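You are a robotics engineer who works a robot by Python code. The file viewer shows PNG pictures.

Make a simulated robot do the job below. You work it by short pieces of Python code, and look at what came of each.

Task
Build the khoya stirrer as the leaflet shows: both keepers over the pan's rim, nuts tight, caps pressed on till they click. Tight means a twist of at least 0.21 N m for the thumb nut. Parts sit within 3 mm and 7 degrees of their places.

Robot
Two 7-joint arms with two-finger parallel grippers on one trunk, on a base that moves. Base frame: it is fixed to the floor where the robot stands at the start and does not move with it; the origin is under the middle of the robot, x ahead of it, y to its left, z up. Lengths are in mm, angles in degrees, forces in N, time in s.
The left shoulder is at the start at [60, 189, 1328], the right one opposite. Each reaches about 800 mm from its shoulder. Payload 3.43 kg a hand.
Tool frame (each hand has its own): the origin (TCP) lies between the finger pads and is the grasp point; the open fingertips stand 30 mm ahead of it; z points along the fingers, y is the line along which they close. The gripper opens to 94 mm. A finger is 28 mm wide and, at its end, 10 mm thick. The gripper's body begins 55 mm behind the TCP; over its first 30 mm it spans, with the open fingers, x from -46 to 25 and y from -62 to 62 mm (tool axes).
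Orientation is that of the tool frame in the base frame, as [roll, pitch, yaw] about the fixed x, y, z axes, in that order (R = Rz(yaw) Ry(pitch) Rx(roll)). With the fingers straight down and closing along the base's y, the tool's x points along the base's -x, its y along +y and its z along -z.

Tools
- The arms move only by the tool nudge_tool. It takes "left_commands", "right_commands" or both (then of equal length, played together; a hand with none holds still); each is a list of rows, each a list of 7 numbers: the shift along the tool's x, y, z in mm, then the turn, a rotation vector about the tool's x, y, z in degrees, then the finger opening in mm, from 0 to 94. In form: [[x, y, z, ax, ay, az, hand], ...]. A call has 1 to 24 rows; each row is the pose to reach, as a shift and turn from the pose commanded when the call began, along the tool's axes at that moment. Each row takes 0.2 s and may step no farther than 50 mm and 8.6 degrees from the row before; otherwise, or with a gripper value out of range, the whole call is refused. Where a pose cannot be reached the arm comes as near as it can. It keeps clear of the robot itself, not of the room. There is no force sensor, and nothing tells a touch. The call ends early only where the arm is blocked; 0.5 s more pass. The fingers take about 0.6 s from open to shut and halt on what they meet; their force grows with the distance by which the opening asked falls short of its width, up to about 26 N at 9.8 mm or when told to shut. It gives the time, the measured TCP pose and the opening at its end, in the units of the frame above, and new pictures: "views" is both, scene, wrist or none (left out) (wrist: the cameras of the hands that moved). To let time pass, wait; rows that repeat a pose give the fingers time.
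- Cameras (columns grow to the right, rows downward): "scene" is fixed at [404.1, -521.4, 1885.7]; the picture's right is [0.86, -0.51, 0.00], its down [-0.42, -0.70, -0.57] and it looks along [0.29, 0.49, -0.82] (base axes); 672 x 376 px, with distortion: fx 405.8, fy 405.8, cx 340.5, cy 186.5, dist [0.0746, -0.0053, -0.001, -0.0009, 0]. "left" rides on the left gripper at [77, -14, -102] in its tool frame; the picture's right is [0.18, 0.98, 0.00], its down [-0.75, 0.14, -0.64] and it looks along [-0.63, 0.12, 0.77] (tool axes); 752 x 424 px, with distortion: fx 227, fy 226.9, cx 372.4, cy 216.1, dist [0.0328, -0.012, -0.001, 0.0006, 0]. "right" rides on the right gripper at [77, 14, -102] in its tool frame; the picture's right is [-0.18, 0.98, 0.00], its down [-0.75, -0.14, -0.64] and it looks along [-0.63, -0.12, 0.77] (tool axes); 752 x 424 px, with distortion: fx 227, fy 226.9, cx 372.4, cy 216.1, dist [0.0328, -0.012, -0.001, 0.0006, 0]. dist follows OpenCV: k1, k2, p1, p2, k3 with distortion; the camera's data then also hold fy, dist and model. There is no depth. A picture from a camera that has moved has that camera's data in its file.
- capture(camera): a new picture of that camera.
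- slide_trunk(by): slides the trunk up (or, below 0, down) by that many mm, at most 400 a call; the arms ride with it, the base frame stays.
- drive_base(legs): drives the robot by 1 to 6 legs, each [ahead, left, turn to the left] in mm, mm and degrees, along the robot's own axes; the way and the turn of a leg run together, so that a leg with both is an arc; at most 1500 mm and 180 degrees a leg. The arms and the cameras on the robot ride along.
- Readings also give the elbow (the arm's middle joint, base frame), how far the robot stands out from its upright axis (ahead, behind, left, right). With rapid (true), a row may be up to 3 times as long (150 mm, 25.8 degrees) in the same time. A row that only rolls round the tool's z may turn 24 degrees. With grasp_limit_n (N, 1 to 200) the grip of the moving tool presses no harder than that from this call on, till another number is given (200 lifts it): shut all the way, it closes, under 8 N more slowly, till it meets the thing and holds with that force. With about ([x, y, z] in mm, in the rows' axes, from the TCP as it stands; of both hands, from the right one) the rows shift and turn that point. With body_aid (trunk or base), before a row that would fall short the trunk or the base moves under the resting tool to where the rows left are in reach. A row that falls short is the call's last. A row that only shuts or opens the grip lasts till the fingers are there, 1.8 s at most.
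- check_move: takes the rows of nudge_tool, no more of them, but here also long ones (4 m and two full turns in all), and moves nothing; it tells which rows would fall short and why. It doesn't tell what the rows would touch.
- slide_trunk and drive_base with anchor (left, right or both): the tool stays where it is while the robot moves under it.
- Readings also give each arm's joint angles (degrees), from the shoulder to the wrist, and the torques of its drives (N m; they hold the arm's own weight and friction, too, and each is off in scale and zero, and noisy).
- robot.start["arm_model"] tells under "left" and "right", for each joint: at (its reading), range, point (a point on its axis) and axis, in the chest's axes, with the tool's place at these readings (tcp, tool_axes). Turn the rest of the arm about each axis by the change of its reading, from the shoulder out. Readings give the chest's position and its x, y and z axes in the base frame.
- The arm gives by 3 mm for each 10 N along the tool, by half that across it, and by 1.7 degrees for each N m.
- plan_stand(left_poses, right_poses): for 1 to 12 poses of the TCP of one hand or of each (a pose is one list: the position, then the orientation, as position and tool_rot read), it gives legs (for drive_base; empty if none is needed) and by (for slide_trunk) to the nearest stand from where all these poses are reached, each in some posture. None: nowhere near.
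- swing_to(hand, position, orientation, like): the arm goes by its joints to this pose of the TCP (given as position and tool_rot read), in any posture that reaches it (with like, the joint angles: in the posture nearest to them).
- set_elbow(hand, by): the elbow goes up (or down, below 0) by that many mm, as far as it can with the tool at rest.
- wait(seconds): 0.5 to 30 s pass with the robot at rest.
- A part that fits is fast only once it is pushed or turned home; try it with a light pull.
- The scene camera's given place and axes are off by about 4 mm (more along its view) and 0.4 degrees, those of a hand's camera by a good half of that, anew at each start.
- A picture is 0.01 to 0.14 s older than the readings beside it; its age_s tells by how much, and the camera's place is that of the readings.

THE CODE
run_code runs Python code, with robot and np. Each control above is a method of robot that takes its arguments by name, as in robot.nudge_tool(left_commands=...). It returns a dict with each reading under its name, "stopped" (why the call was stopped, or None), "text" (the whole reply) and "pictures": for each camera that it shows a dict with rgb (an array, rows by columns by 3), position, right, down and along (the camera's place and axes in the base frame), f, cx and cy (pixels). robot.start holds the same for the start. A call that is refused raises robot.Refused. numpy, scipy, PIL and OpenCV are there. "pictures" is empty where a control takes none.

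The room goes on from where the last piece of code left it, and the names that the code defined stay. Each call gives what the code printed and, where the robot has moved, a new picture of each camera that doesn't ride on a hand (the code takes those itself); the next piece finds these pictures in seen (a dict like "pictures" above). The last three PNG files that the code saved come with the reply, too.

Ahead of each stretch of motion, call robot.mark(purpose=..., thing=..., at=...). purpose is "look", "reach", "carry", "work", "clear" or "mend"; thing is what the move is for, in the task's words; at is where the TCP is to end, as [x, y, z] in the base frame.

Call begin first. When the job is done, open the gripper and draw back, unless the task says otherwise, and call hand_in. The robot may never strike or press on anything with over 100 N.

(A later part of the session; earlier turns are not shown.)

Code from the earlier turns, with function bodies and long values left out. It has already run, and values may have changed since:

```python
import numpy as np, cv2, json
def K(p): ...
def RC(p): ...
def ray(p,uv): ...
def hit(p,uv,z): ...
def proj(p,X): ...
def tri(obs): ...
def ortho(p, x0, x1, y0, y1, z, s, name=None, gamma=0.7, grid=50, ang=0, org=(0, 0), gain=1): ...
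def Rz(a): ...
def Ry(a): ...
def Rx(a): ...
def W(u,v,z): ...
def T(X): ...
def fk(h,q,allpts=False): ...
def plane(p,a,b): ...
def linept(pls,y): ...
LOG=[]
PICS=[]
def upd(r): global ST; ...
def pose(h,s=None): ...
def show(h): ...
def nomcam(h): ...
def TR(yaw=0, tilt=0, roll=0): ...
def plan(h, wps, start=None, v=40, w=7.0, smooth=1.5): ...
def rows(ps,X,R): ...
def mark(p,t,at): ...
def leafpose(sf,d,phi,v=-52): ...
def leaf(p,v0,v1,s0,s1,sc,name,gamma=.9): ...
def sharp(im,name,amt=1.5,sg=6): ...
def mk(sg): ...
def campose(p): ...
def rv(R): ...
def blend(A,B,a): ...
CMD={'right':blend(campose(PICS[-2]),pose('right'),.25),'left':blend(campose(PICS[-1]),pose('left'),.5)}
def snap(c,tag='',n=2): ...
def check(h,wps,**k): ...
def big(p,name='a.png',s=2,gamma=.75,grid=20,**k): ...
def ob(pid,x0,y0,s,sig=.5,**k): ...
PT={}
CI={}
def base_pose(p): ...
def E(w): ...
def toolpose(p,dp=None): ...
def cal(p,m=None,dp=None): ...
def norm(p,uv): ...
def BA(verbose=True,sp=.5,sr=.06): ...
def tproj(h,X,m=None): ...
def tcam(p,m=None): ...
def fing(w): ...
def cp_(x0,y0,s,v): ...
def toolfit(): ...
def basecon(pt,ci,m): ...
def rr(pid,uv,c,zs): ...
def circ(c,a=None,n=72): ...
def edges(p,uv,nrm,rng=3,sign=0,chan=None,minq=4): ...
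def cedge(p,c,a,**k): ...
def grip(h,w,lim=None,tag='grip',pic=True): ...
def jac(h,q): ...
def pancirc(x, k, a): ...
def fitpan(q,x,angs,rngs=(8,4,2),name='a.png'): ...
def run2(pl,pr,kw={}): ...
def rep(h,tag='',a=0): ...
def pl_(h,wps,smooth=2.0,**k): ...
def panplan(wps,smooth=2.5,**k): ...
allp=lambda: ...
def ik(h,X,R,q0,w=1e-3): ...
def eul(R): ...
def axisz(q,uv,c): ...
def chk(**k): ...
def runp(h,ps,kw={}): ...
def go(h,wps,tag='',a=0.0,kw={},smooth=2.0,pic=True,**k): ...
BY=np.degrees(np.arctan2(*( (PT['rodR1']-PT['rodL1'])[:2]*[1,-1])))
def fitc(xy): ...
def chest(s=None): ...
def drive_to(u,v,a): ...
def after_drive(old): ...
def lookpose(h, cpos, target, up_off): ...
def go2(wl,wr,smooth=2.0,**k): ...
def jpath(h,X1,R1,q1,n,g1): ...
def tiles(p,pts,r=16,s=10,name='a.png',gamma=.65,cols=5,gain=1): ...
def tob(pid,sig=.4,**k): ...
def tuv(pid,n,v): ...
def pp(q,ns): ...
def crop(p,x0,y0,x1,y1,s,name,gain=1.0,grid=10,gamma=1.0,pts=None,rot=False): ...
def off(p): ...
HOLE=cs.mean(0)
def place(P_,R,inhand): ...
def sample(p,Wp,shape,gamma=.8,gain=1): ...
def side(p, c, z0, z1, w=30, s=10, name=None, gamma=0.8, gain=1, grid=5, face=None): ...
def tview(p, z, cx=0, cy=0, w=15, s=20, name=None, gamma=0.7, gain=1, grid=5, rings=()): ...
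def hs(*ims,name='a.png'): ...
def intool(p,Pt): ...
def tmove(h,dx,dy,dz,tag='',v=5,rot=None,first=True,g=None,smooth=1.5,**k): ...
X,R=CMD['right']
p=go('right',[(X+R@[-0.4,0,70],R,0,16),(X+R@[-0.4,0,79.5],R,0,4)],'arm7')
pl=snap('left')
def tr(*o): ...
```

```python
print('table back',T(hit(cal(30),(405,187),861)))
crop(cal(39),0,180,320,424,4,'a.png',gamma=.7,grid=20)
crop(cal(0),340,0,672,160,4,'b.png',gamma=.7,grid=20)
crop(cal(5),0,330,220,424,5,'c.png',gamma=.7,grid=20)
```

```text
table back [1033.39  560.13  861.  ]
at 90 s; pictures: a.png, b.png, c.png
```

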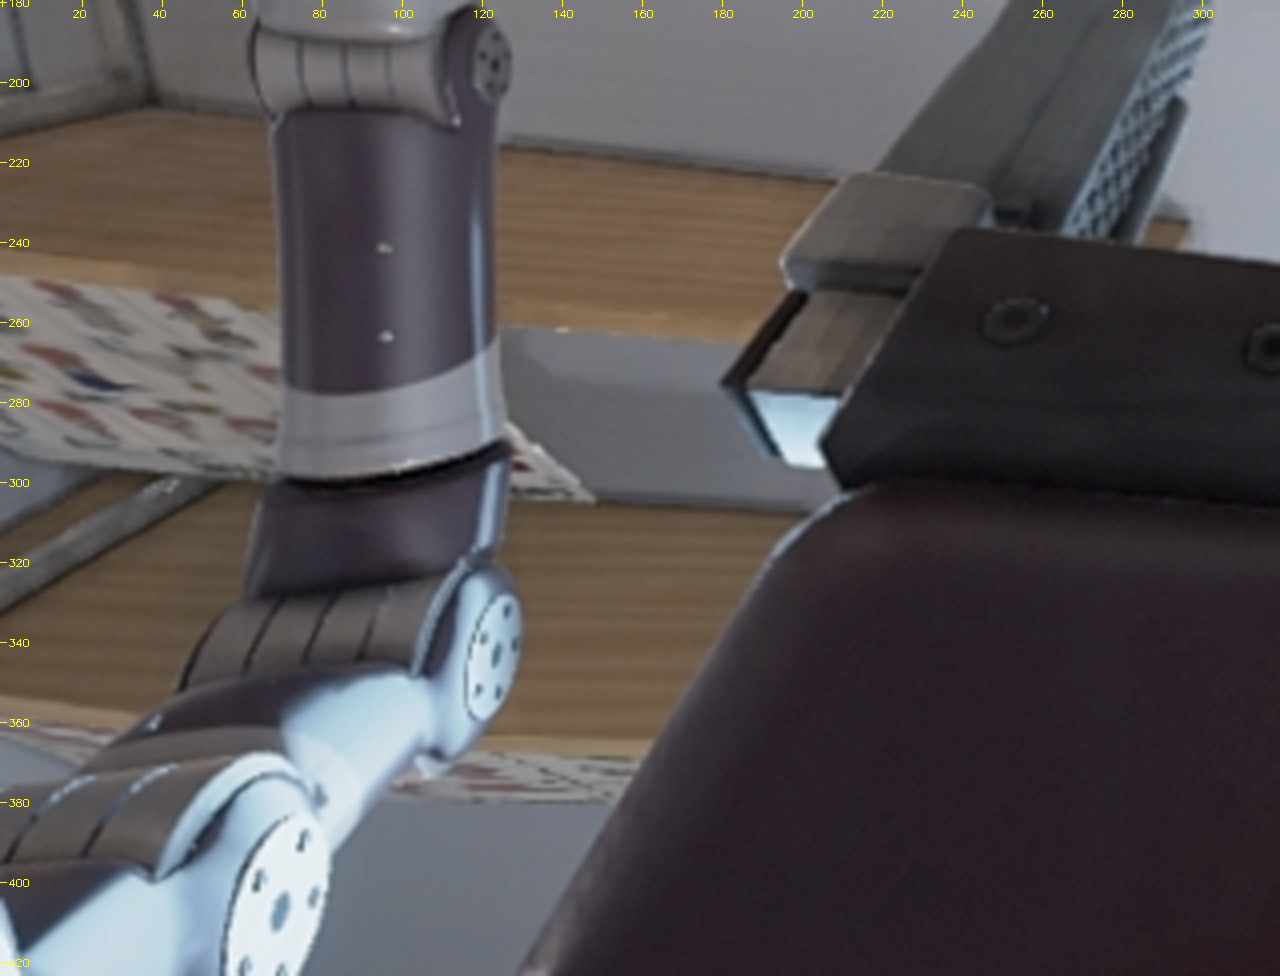

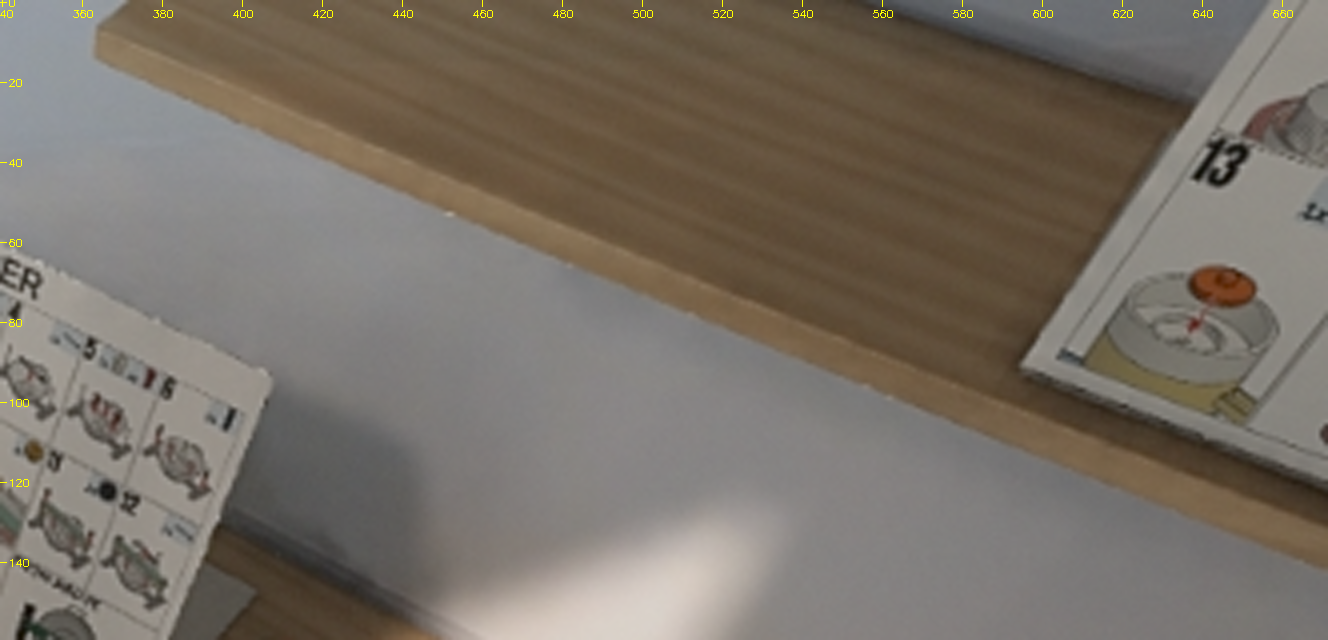

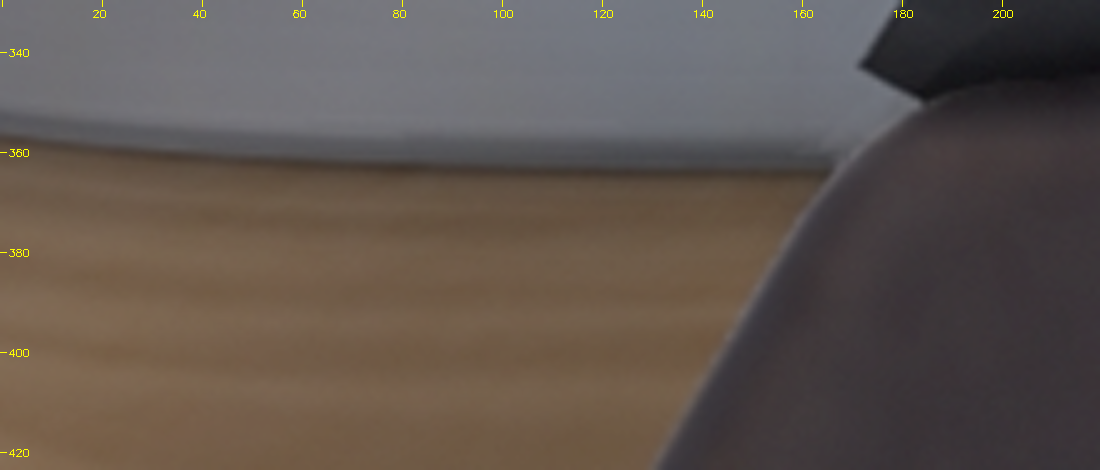

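```python
def lineT(pls,v):
    A=np.array([p[0] for p in pls]+[W(0,1,0)]);b=np.array([p[1] for p in pls]+[v]);return T(np.linalg.lstsq(A,b,rcond=None)[0])
pls=[plane(cal(0),cp_(340,0,4,(100,62)),cp_(340,0,4,(1320,567))),plane(cal(39),cp_(0,180,4,(505,303)),cp_(0,180,4,(760,316)))]
print('front lower edge',lineT(pls,-350),lineT(pls,-550))
pls=[plane(cal(5),cp_(0,330,5,(10,140)),cp_(0,330,5,(820,172))),plane(cal(39),cp_(0,180,4,(505,145)),cp_(0,180,4,(830,182)))]
print('back lower edge',lineT(pls,-350),lineT(pls,-550))
def armpts(h,X,R,q0):
    qq,e=ik(h,X,R,np.array(q0,float));c,C=chest();_,_,pts,_=fk(h,qq,True);return qq,e,T(pts@C.T+c).round()[[2,3,4,5]]
for v in(-364,-434):
    for z in(977,1020,1065): print(v,z,*armpts('right',W(883,v,z),TR(90),[70,80,-5,60,0,45,-80]))
```

```text
front lower edge [ 823.42 -350.   1398.63] [ 817.93 -550.   1404.16]
back lower edge [1051.08 -350.   1402.58] [1050.51 -550.   1401.22]
-364 977 [ 72.6  79.4  -3.3  62.9   0.   40.9 -88.9] 0.0 [[ 517. -371. 1359.]
 [ 680. -368. 1364.]
 [ 763. -366. 1321.]
 [ 883. -364. 1182.]]
-364 1020 [ 72.6  73.   -3.7  67.8   0.   42.8 -88.9] 0.0 [[ 513. -371. 1377.]
 [ 674. -368. 1400.]
 [ 758. -367. 1360.]
 [ 883. -364. 1226.]]
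-364 1065 [ 72.6  67.4  -4.7  71.4   0.   45.9 -88.9] 0.0 [[ 508. -371. 1391.]
 [ 665. -368. 1433.]
 [ 751. -367. 1398.]
 [ 883. -364. 1270.]]
-434 977 [ 80.2  80.2  -3.7  61.6   0.   41.9 -96.6] 0.0 [[ 517. -392. 1357.]
 [ 678. -410. 1360.]
 [ 761. -420. 1319.]
 [ 883. -434. 1182.]]
-434 1020 [ 80.2  73.8  -4.1  66.6   0.   43.7 -96.6] 0.0 [[ 513. -391. 1374.]
 [ 673. -410. 1397.]
 [ 757. -419. 1358.]
 [ 883. -434. 1225.]]
-434 1065 [ 80.2  68.1  -5.1  70.2   0.   46.7 -96.6] 0.0 [[ 508. -391. 1389.]
 [ 664. -409. 1430.]
 [ 750. -418. 1396.]
 [ 883. -434. 1270.]]
at 90 s; pictures: none, as the robot has not moved
```

```python
c,C=chest([l for l in LOG if l['time']==76.0][0]);_,_,pts,axs=fk('right',PICS[40]['q'],True);A=C@pts[5]+c;ax=C@axs[4]
q=cal(39)
for v in[(272,130),(495,130),(280,330),(497,330),(280,465),(510,435),(245,590),(505,560)]:
    d=ray(q,cp_(0,180,4,v))[0];n=np.cross(d,ax);n/=np.linalg.norm(n);s=np.linalg.lstsq(np.c_[d,-ax],A-q['position'],rcond=None)[0];print(v,round((A-q['position'])@n,1),round(s[1]))
```

```text
(272, 130) 32.2 -31
(495, 130) -33.2 -31
(280, 330) 31.8 -118
(497, 330) -33.0 -128
(280, 465) 33.1 -178
(510, 435) -36.9 -182
(245, 590) 44.3 -230
(505, 560) -34.7 -245
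at 90 s; pictures: none, as the robot has not moved
```

```python
X,R=CMD['right'];Rb=TR(90)
mark('clear','blade arm',X+[0,0,110])
go('right',[(X+[0,0,1],R,30,0.8),(X+[0,0,112],R,30,30)],pic=False,smooth=1.5)
mark('reach','blade',W(883,-364,977))
p=go('right',[(W(700,-220,1085),TR(95),30),(W(820,-345,1022),Rb,30),(W(883,-364,1012),Rb,30,25)],'bl1',a=.5)
q=cal(p);big(q,'a.png',gamma=.7,pts=proj(q,np.r_[allp(),[W(883.3,-364.2,959.7),W(882,-433.9,959.7)]]))
pl=snap('left');side(cal(pl),PT['shaft2'],930,1055,w=110,s=5,gamma=1,grid=10,face=BY+90,name='b.png')
```

```text
#52 right bl1 cmdT [ 883. -364. 1012.] read-cmd [-1.  -1.3  0.5] cam-cmd [ 0.8 -0.5  0.3] rot [0.36 0.02 0.35] grip 30.2 
   q [72.8, 69.4, 4.6, 63.6, 0.3, 42.2, -89.7] tq [-0.29, -16.34, -9.02, -3.43, 0.0, -0.03, 0.06] t 95.4
at 95 s; pictures: scene, a.png, b.png
```

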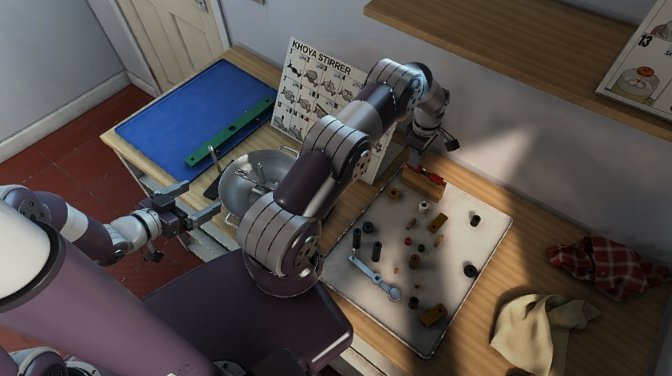

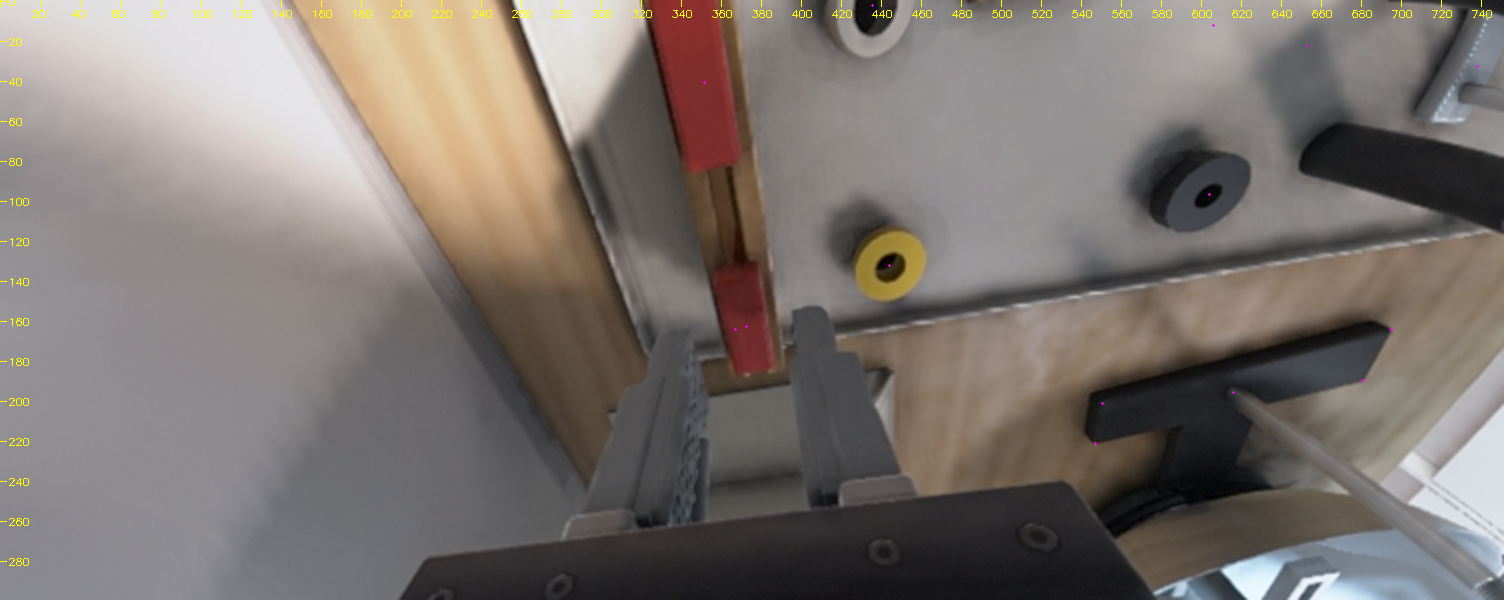

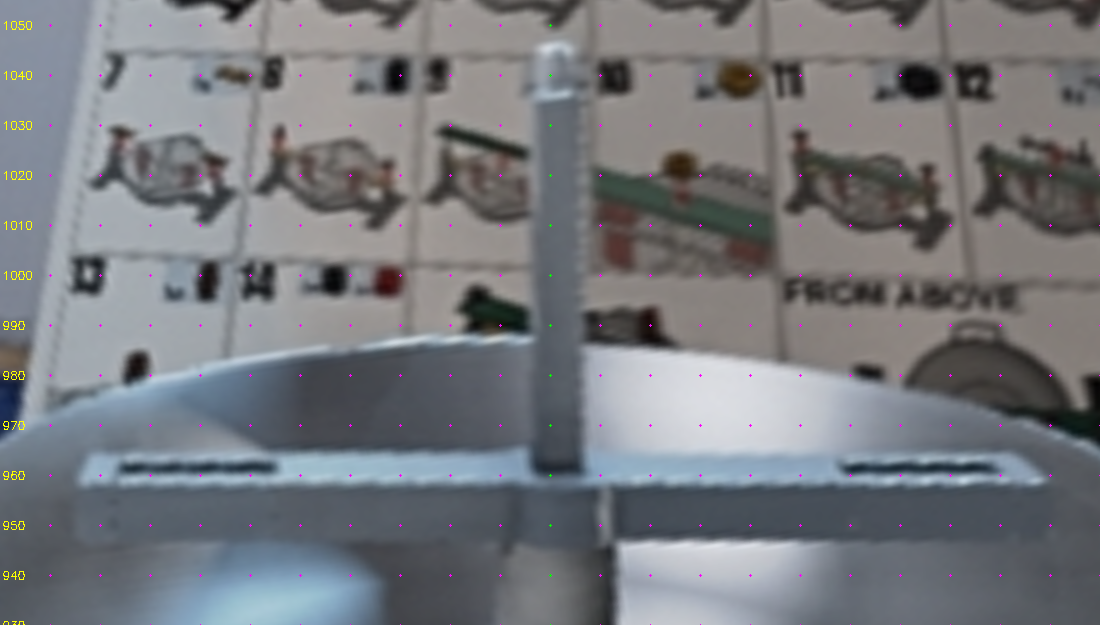

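```python
zt=toolpose(p)[0][2]-959.7
hs(tview(p,zt,0,0,w=28,s=12),tview(p,zt,70,0,w=28,s=12),name='a.png')
q=cal(p);tiles(q,pp(q,['bush','nut1','rodR0','RFO','RFI']),r=20,s=7,name='b.png')
```

```text
at 95 s; pictures: a.png, b.png
```

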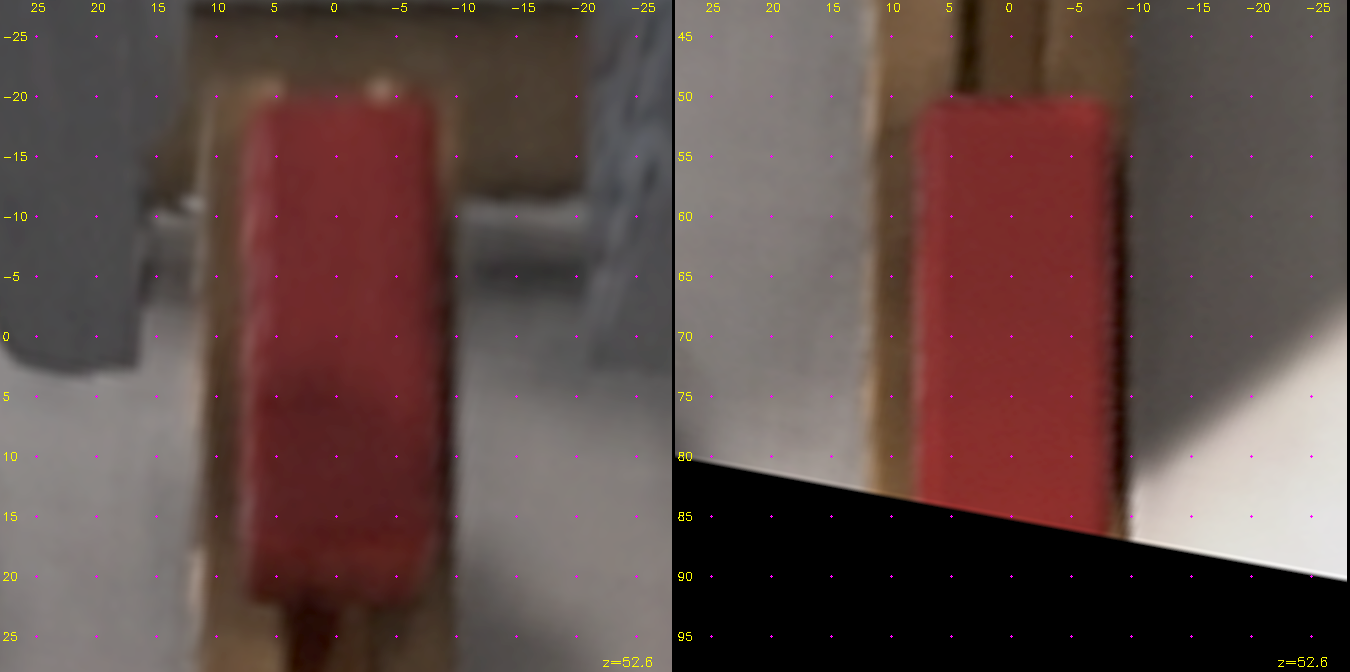

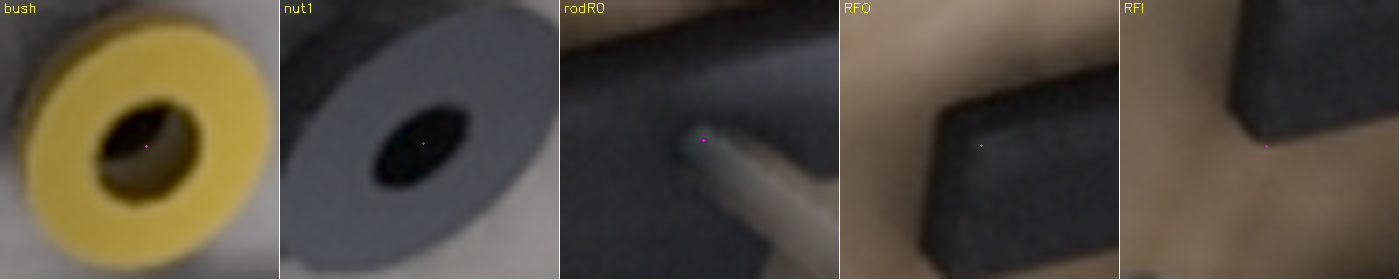

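```python
tob(52,bush=(148,152),nut1=(421,147));tob(52,.8,rodR0=(703,143),RFI=(1265,144))
p=tmove('right',-1.7,-0.4,35.5,'bl2',v=14)
pg=grip('right',0)
X,R=CMD['right']
mark('carry','blade',W(560,13,993))
p=go('right',[(X+[0,0,78],R,0,20),(X+[0,0,87],R,0,8),(X+W(-25,0,88),R,0,15),(W(740,-230,1085),TR(97),0),(W(670,-70,1090),TR(BY+90),0)],'bl3',a=.5,smooth=1.5)
pl=snap('left')
hs(side(cal(pl),[670,-70],960,1100,w=60,s=6,gamma=.9,grid=10,face=BY+90),crop(cal(p),290,60,460,270,4,None,gamma=.6))
```

```text
#54 right bl2 cmdT [ 883.5 -362.6  976.7] read-cmd [0.  0.3 0.7] cam-cmd [-1.7  1.2  0.3] rot [ 0.03 -0.08  0.29] grip 30.2 
   q [72.4, 74.9, 4.8, 59.4, 0.3, 40.7, -89.3] tq [-0.11, -16.24, -9.0, -3.64, -0.02, 0.06, 0.08] t 97.4
#55 grip grip 15.3 read-cmd [-0.3  0.3  0.4] cam-cmd [-1.9  1.3 -0.1] tq [0.05, -16.05, -8.8, -3.23, -0.07, 0.07, 0.1] t 98.1
#56 right bl3 cmdT [ 670.  -70. 1090.] read-cmd [ 0.4 -0.1 -2.6] cam-cmd [-0.2  1.8 -1.7] rot [-0.27 -0.09 -0.14] grip 15.3 
   q [28.8, 42.4, 14.5, 90.8, -0.6, 32.4, -54.7] tq [0.07, -13.69, -8.42, -3.18, -0.05, 0.04, 0.06] t 102.8
at 103 s; pictures: scene, a.png
```

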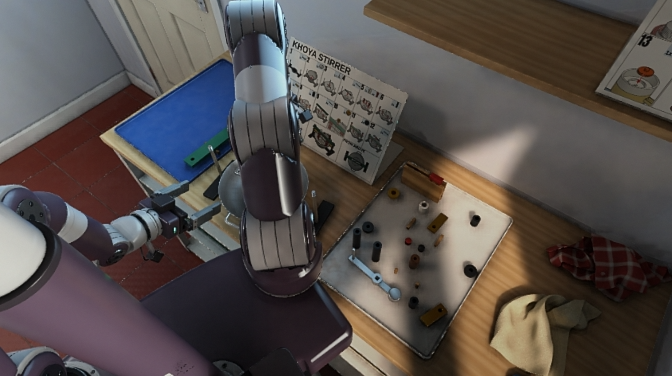

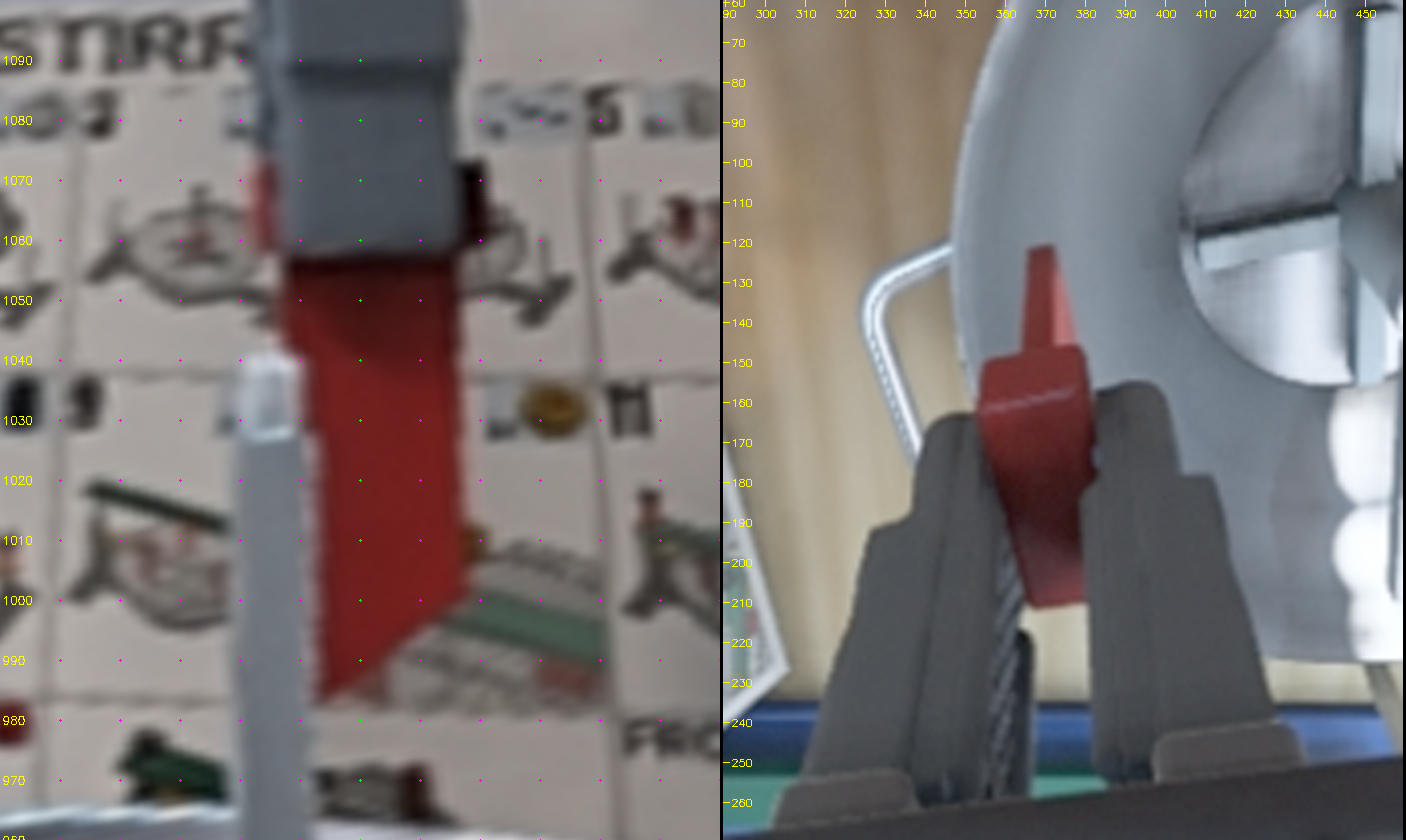

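```python
eL=np.array([-np.sin(np.radians(BY)),np.cos(np.radians(BY))]);sc=np.array([572.3,-58.6])
sR=sc-72*eL;Rv=TR(BY+90)
mark('carry','blade',W(*sR,993))
p=go('right',[(W(*(sR-2.5*eL),1088),Rv,0,25),(W(*(sR-2.5*eL),1079),Rv,0,8)],'bl4',a=.3);pl=snap('left')
hs(side(cal(pl),sR,945,1085,w=45,s=6,gamma=.9,grid=10,face=BY+90),crop(cal(p),300,20,450,230,4,None,gamma=.7))
zt=toolpose(p)[0][2]-961
hs(tview(p,31,10,0,w=20,s=14),tview(p,89,14,0,w=20,s=14),tview(p,zt,14,0,w=20,s=14),name='b.png')
```

```text
#58 right bl4 cmdT [ 585.4 -131.9 1079. ] read-cmd [-1.3  0.1 -0.6] cam-cmd [-2.4  1.1  1.2] rot [ 0.12  0.03 -0.11] grip 15.3 
   q [26.3, 28.7, 24.4, 111.9, 0.4, 14.9, -53.0] tq [0.21, -10.59, -7.04, -1.63, 0.04, 0.0, 0.01] t 104.7
at 105 s; pictures: scene, a.png, b.png
```

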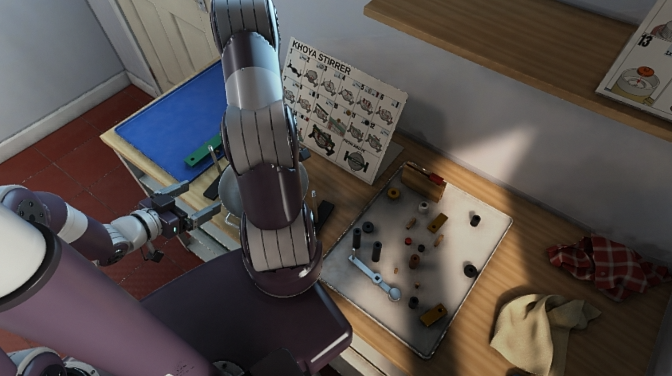

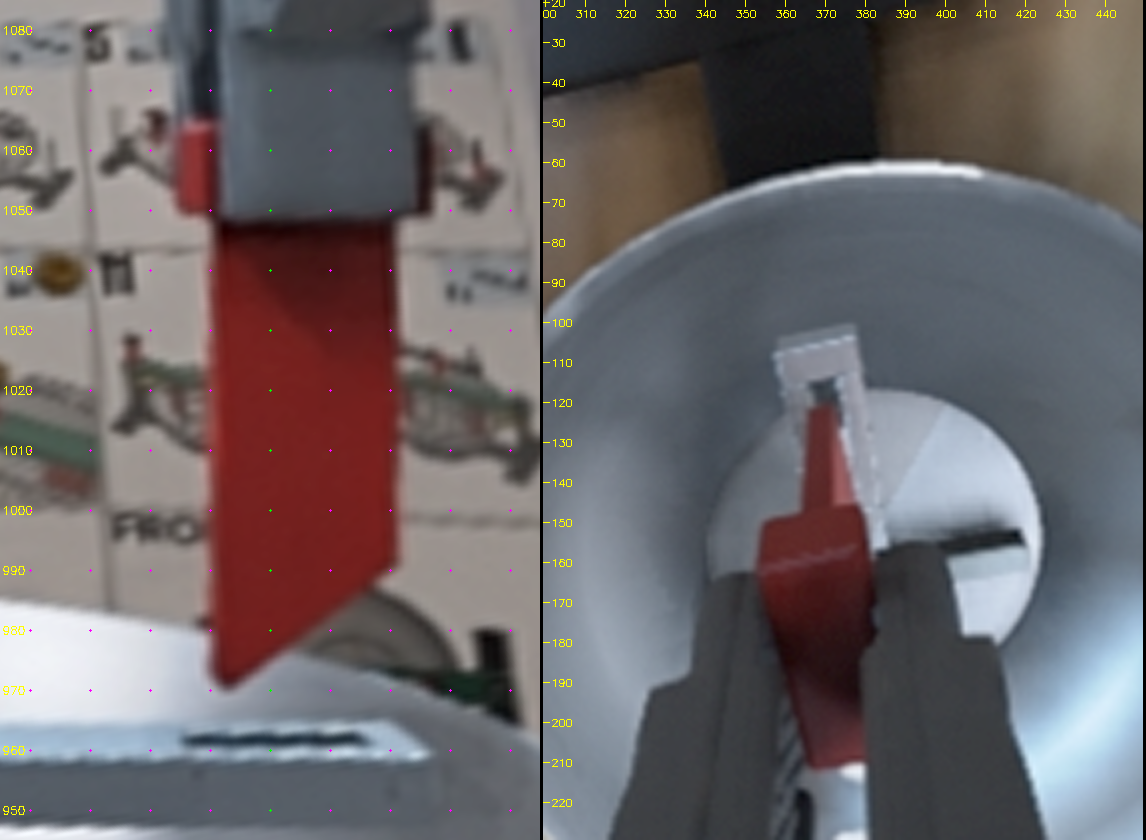

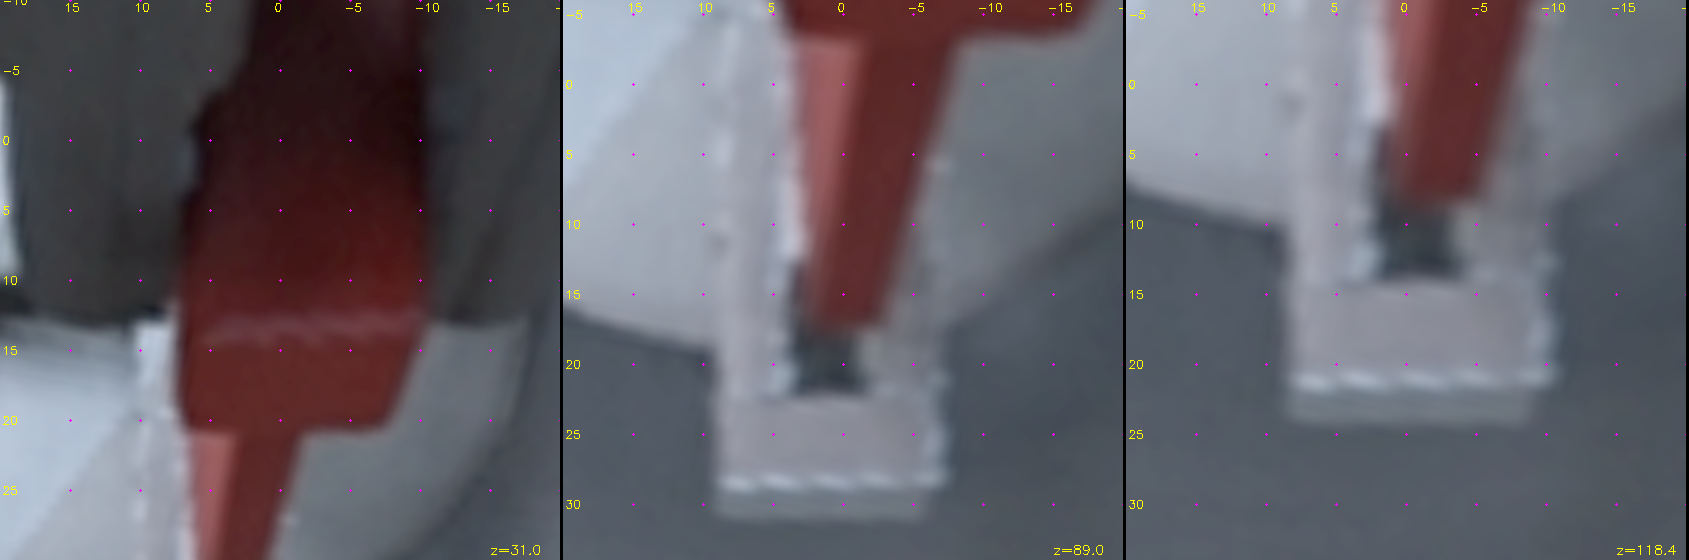

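```python
X,R=CMD['right']
p=go('right',[(X+R@[-2,-.9,4],R,0,4),(X+R@[-2,-.9,13],R,0,5),(X+R@[-4,-.9,25],R,0,5)],'bl5',smooth=1.5);pl=snap('left')
zt=toolpose(p)[0][2]-961
hs(side(cal(pl),sR,940,1010,w=25,s=10,gamma=.9,grid=5,face=BY+90),tview(p,89,14,0,w=15,s=18),tview(p,zt,14,0,w=15,s=18))
```

```text
#60 right bl5 cmdT [ 585.  -127.6 1054.2] read-cmd [ 0.2  0.1 -1.8] cam-cmd [-0.5  0.5  0.4] rot [ 0.12  0.1  -0.22] grip 15.3 
   q [26.0, 32.7, 25.8, 109.4, 0.5, 12.0, -52.9] tq [0.35, -10.84, -6.99, -1.82, -0.03, -0.03, 0.04] t 106.5
at 107 s; pictures: scene, a.png
```

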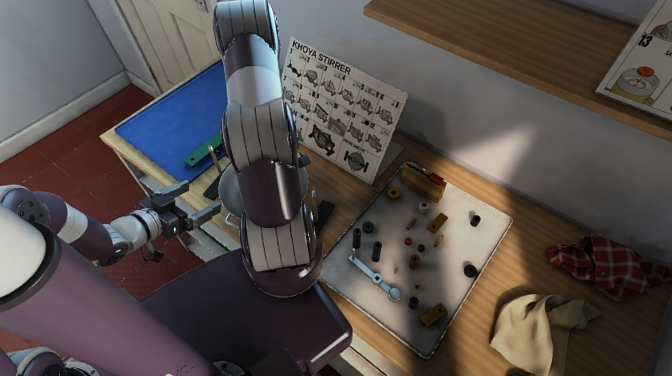

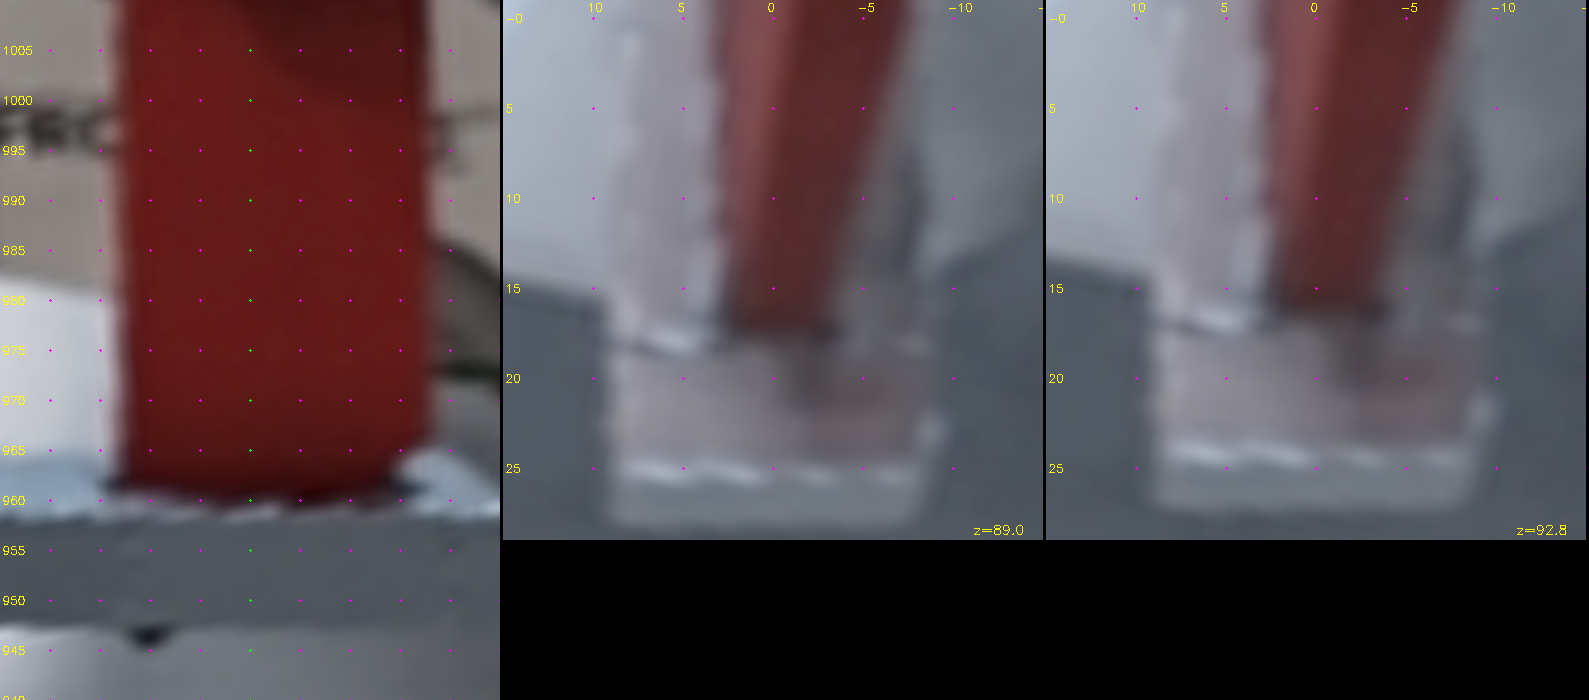

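```python
X,R=CMD['right']
p=go('right',[(X+R@[-1.3,0,2],R,0,2),(X+R@[-1.3,0,10],R,0,5),(X+R@[-1.3,0,54],R,0,14),(X+R@[-1.3,0,62],R,0,5)],'bl6',smooth=1.5);pl=snap('left')
hs(side(cal(pl),sc,925,1055,w=110,s=5,gamma=.9,grid=10,face=BY+90),crop(cal(p),300,60,450,260,3,None,gamma=.7))
```

```text
#62 right bl6 cmdT [ 584.7 -126.3  992.2] read-cmd [ 0.6  0.3 -1.4] cam-cmd [-0.5  1.7 -0.6] rot [ 0.18 -0.02 -0.01] grip 15.3 
   q [25.8, 42.9, 28.9, 102.5, 1.0, 5.6, -53.1] tq [0.18, -11.75, -6.73, -1.34, 0.03, 0.03, -0.01] t 108.8
at 109 s; pictures: scene, a.png
```

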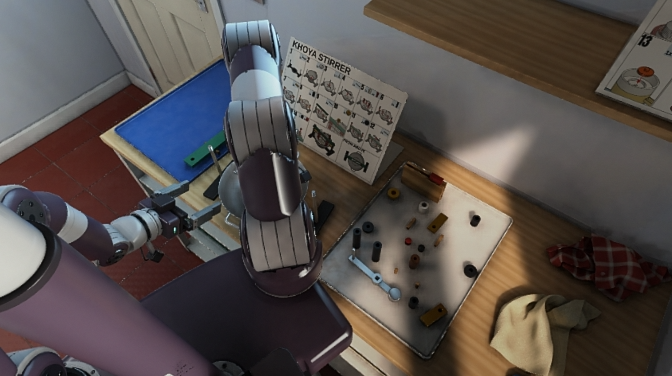

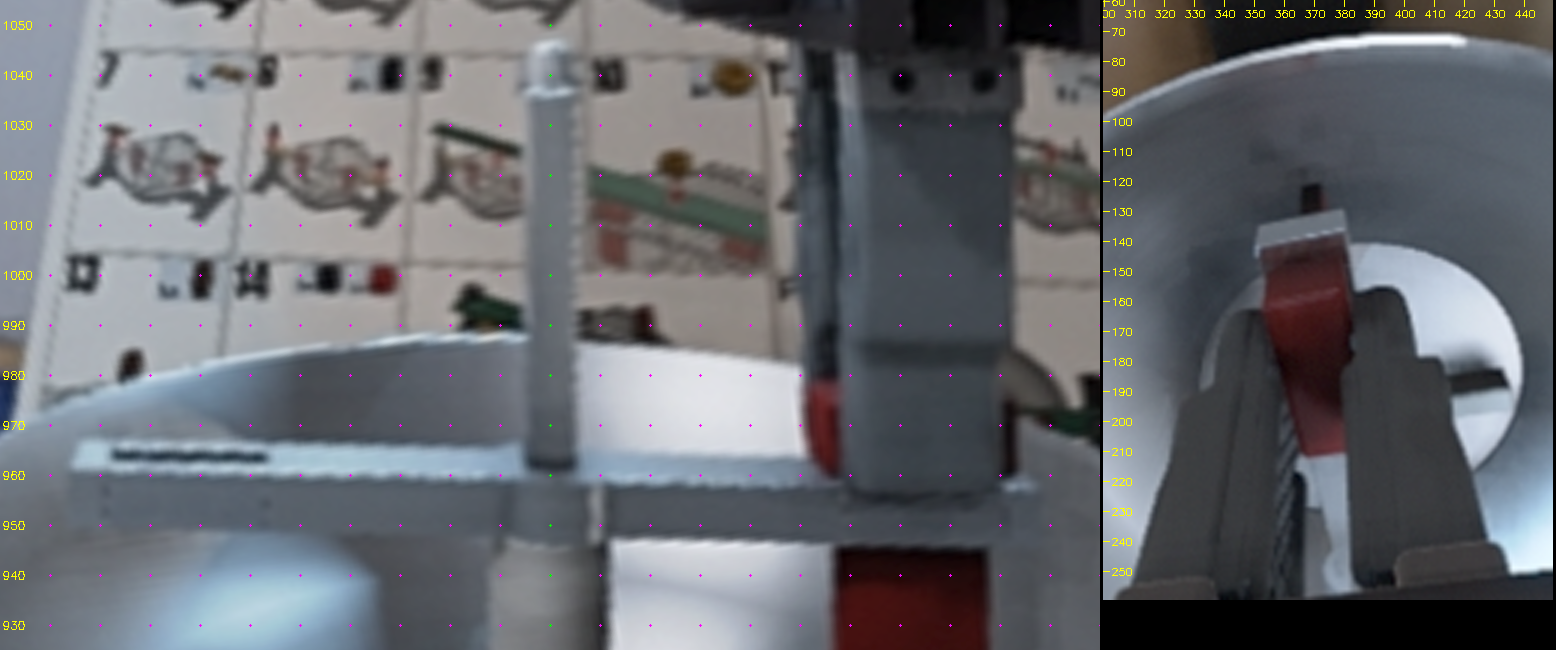

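```python
X,R=CMD['right'];Rb=TR(90)
mark('clear','blade',X+[0,0,60])
go('right',[(X+[0,0,.5],R,30,0.4),(X+[0,0,60],R,30,25)],pic=False,smooth=1.5)
mark('reach','blade',W(883.3,-432.5,977))
p=go('right',[(W(660,-170,1075),TR(97),30),(W(820,-405,1020),Rb,30),(W(883.5,-432.5,1005),Rb,30,25)],'bl7',a=.5)
zt=toolpose(p)[0][2]-960.5
pl=snap('left')
hs(tview(p,zt,10,0,w=40,s=8),side(cal(pl),sc,925,1055,w=110,s=4,gamma=.9,grid=10,face=BY+90))
```

```text
#64 right bl7 cmdT [ 883.5 -432.5 1005. ] read-cmd [ 1.1  0.1 -0.8] cam-cmd [ 0.8 -0.7  0.2] rot [ 0.18 -0.17  0.16] grip 28.9 
   q [80.1, 70.0, 7.8, 58.4, 0.2, 43.6, -96.9] tq [-0.07, -16.58, -9.3, -3.77, 0.02, -0.03, 0.04] t 114.1
at 114 s; pictures: scene, a.png
```

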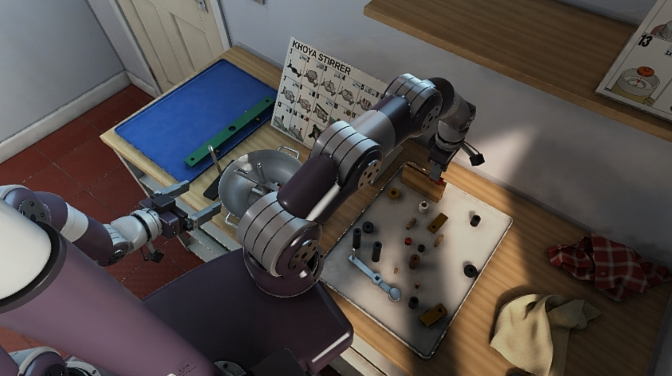

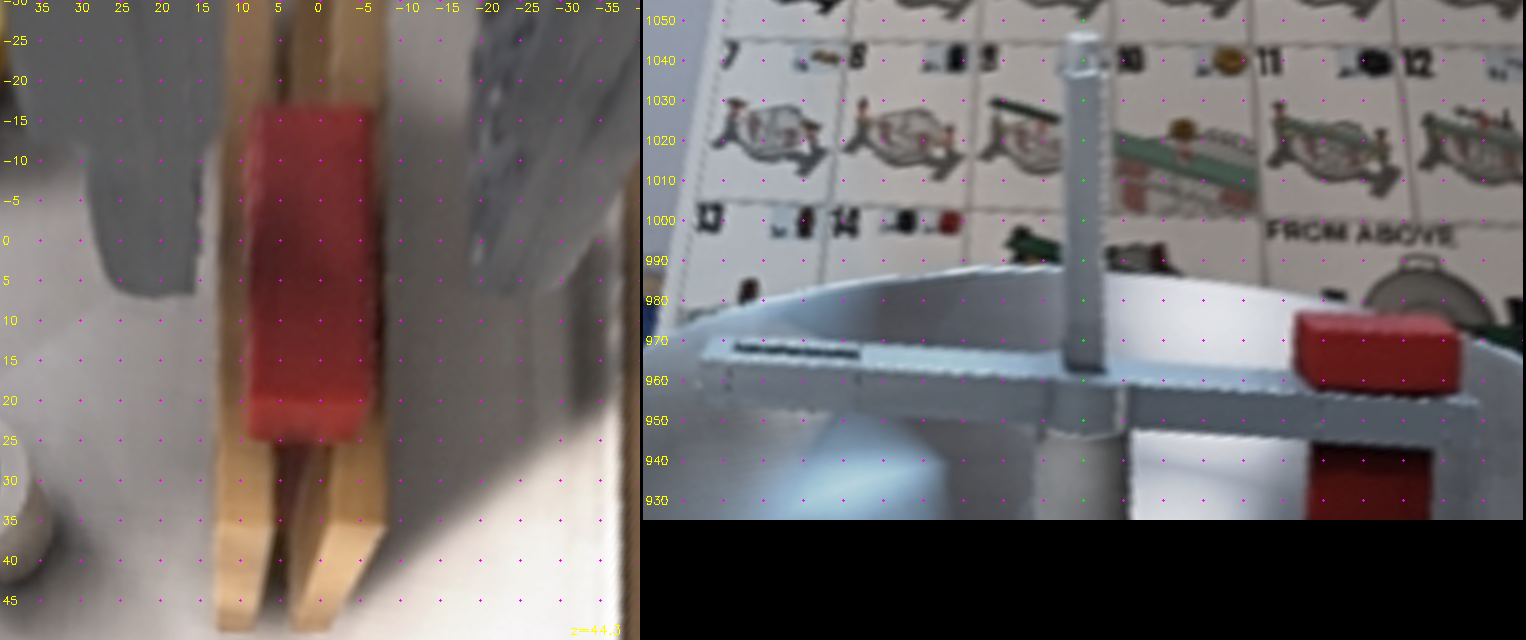

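```python
p=tmove('right',1.5,1.2,28.0,'bl8',v=14)
pg=grip('right',0)
X,R=CMD['right']
mark('carry','blade',W(560,13,995))
p=go('right',[(X+[0,0,78],R,0,20),(X+[0,0,87],R,0,8),(X+W(-25,0,88),R,0,15),(W(740,-260,1088),TR(90),0),(W(690,-130,1092),TR(90),0)],'bl9',a=.5,smooth=1.5)
pl=snap('left')
hs(side(cal(pl),[690,-130],960,1100,w=60,s=6,gamma=.9,grid=10,face=90),crop(cal(p),290,60,460,270,4,None,gamma=.6))
```

```text
#66 right bl8 cmdT [ 882.8 -434.2  976.9] read-cmd [-0.   0.7 -1.7] cam-cmd [ 0.3  1.3 -0.8] rot [ 0.08 -0.08  0.14] grip 28.9 
   q [80.3, 74.2, 8.0, 55.6, 0.2, 42.0, -97.0] tq [-0.3, -16.32, -9.21, -3.41, 0.02, -0.02, 0.02] t 115.9
#67 grip grip 14.6 read-cmd [ 0.4 -0.3 -0.4] cam-cmd [-0.2  1.3  0.1] tq [-0.06, -16.29, -9.41, -3.94, 0.02, 0.03, 0.03] t 116.5
#68 right bl9 cmdT [ 690. -130. 1092.] read-cmd [0.3 1.9 0.8] cam-cmd [-0.1  2.2 -0.6] rot [-0.09  0.1  -0.13] grip 14.6 
   q [36.8, 35.9, 20.8, 93.6, -0.1, 29.7, -53.0] tq [0.23, -12.8, -8.03, -2.63, 0.05, 0.02, -0.02] t 121.4
at 121 s; pictures: scene, a.png
```

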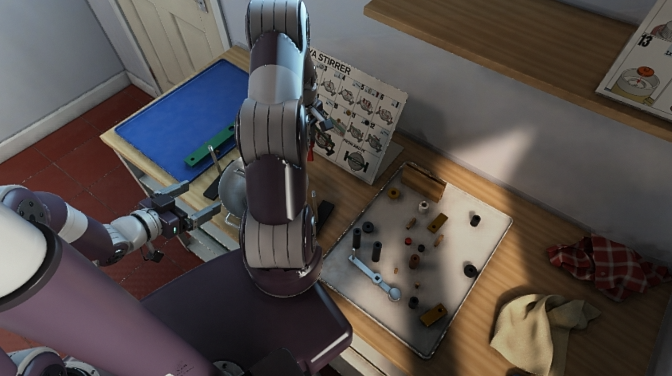

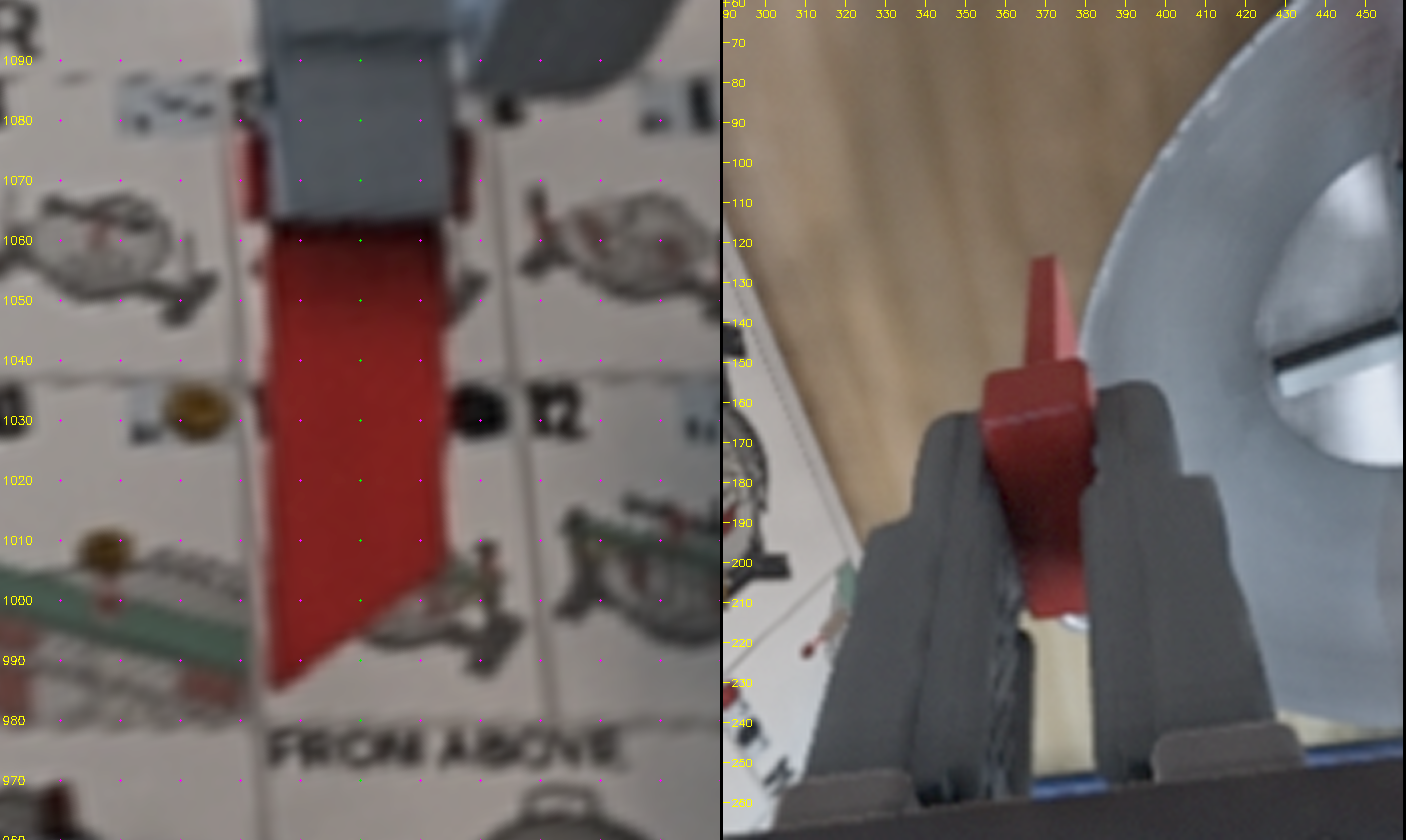

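```python
sL=sc+72*eL;Rw=TR(BY-90)
p=go('right',[(W(660,-30,1095),TR(10),0),(W(*sL,1095),Rw,0),(W(*sL,1085),Rw,0,6)],'bl10',a=.4,w=8);pl=snap('left')
zt=toolpose(p)[0][2]-967
hs(side(cal(pl),sL,945,1015,w=30,s=10,gamma=.9,grid=5,face=BY+90),tview(p,89,14,0,w=15,s=18),tview(p,zt,14,0,w=15,s=18))
big(p,'b.png',pts=proj(cal(p),np.r_[circ(CI['rim2']),allp()]))
```

```text
#70 right bl10 cmdT [ 559.6   12.3 1085. ] read-cmd [-0.8 -0.5 -0.1] cam-cmd [-1.  -0.4 -0.9] rot [-0.38  0.17  0.17] grip 14.6 
   q [10.6, 40.0, 20.5, 86.9, -0.2, 32.9, 142.8] tq [0.02, -13.35, -8.41, -3.15, -0.03, -0.07, -0.01] t 127.1
at 127 s; pictures: scene, a.png, b.png
```

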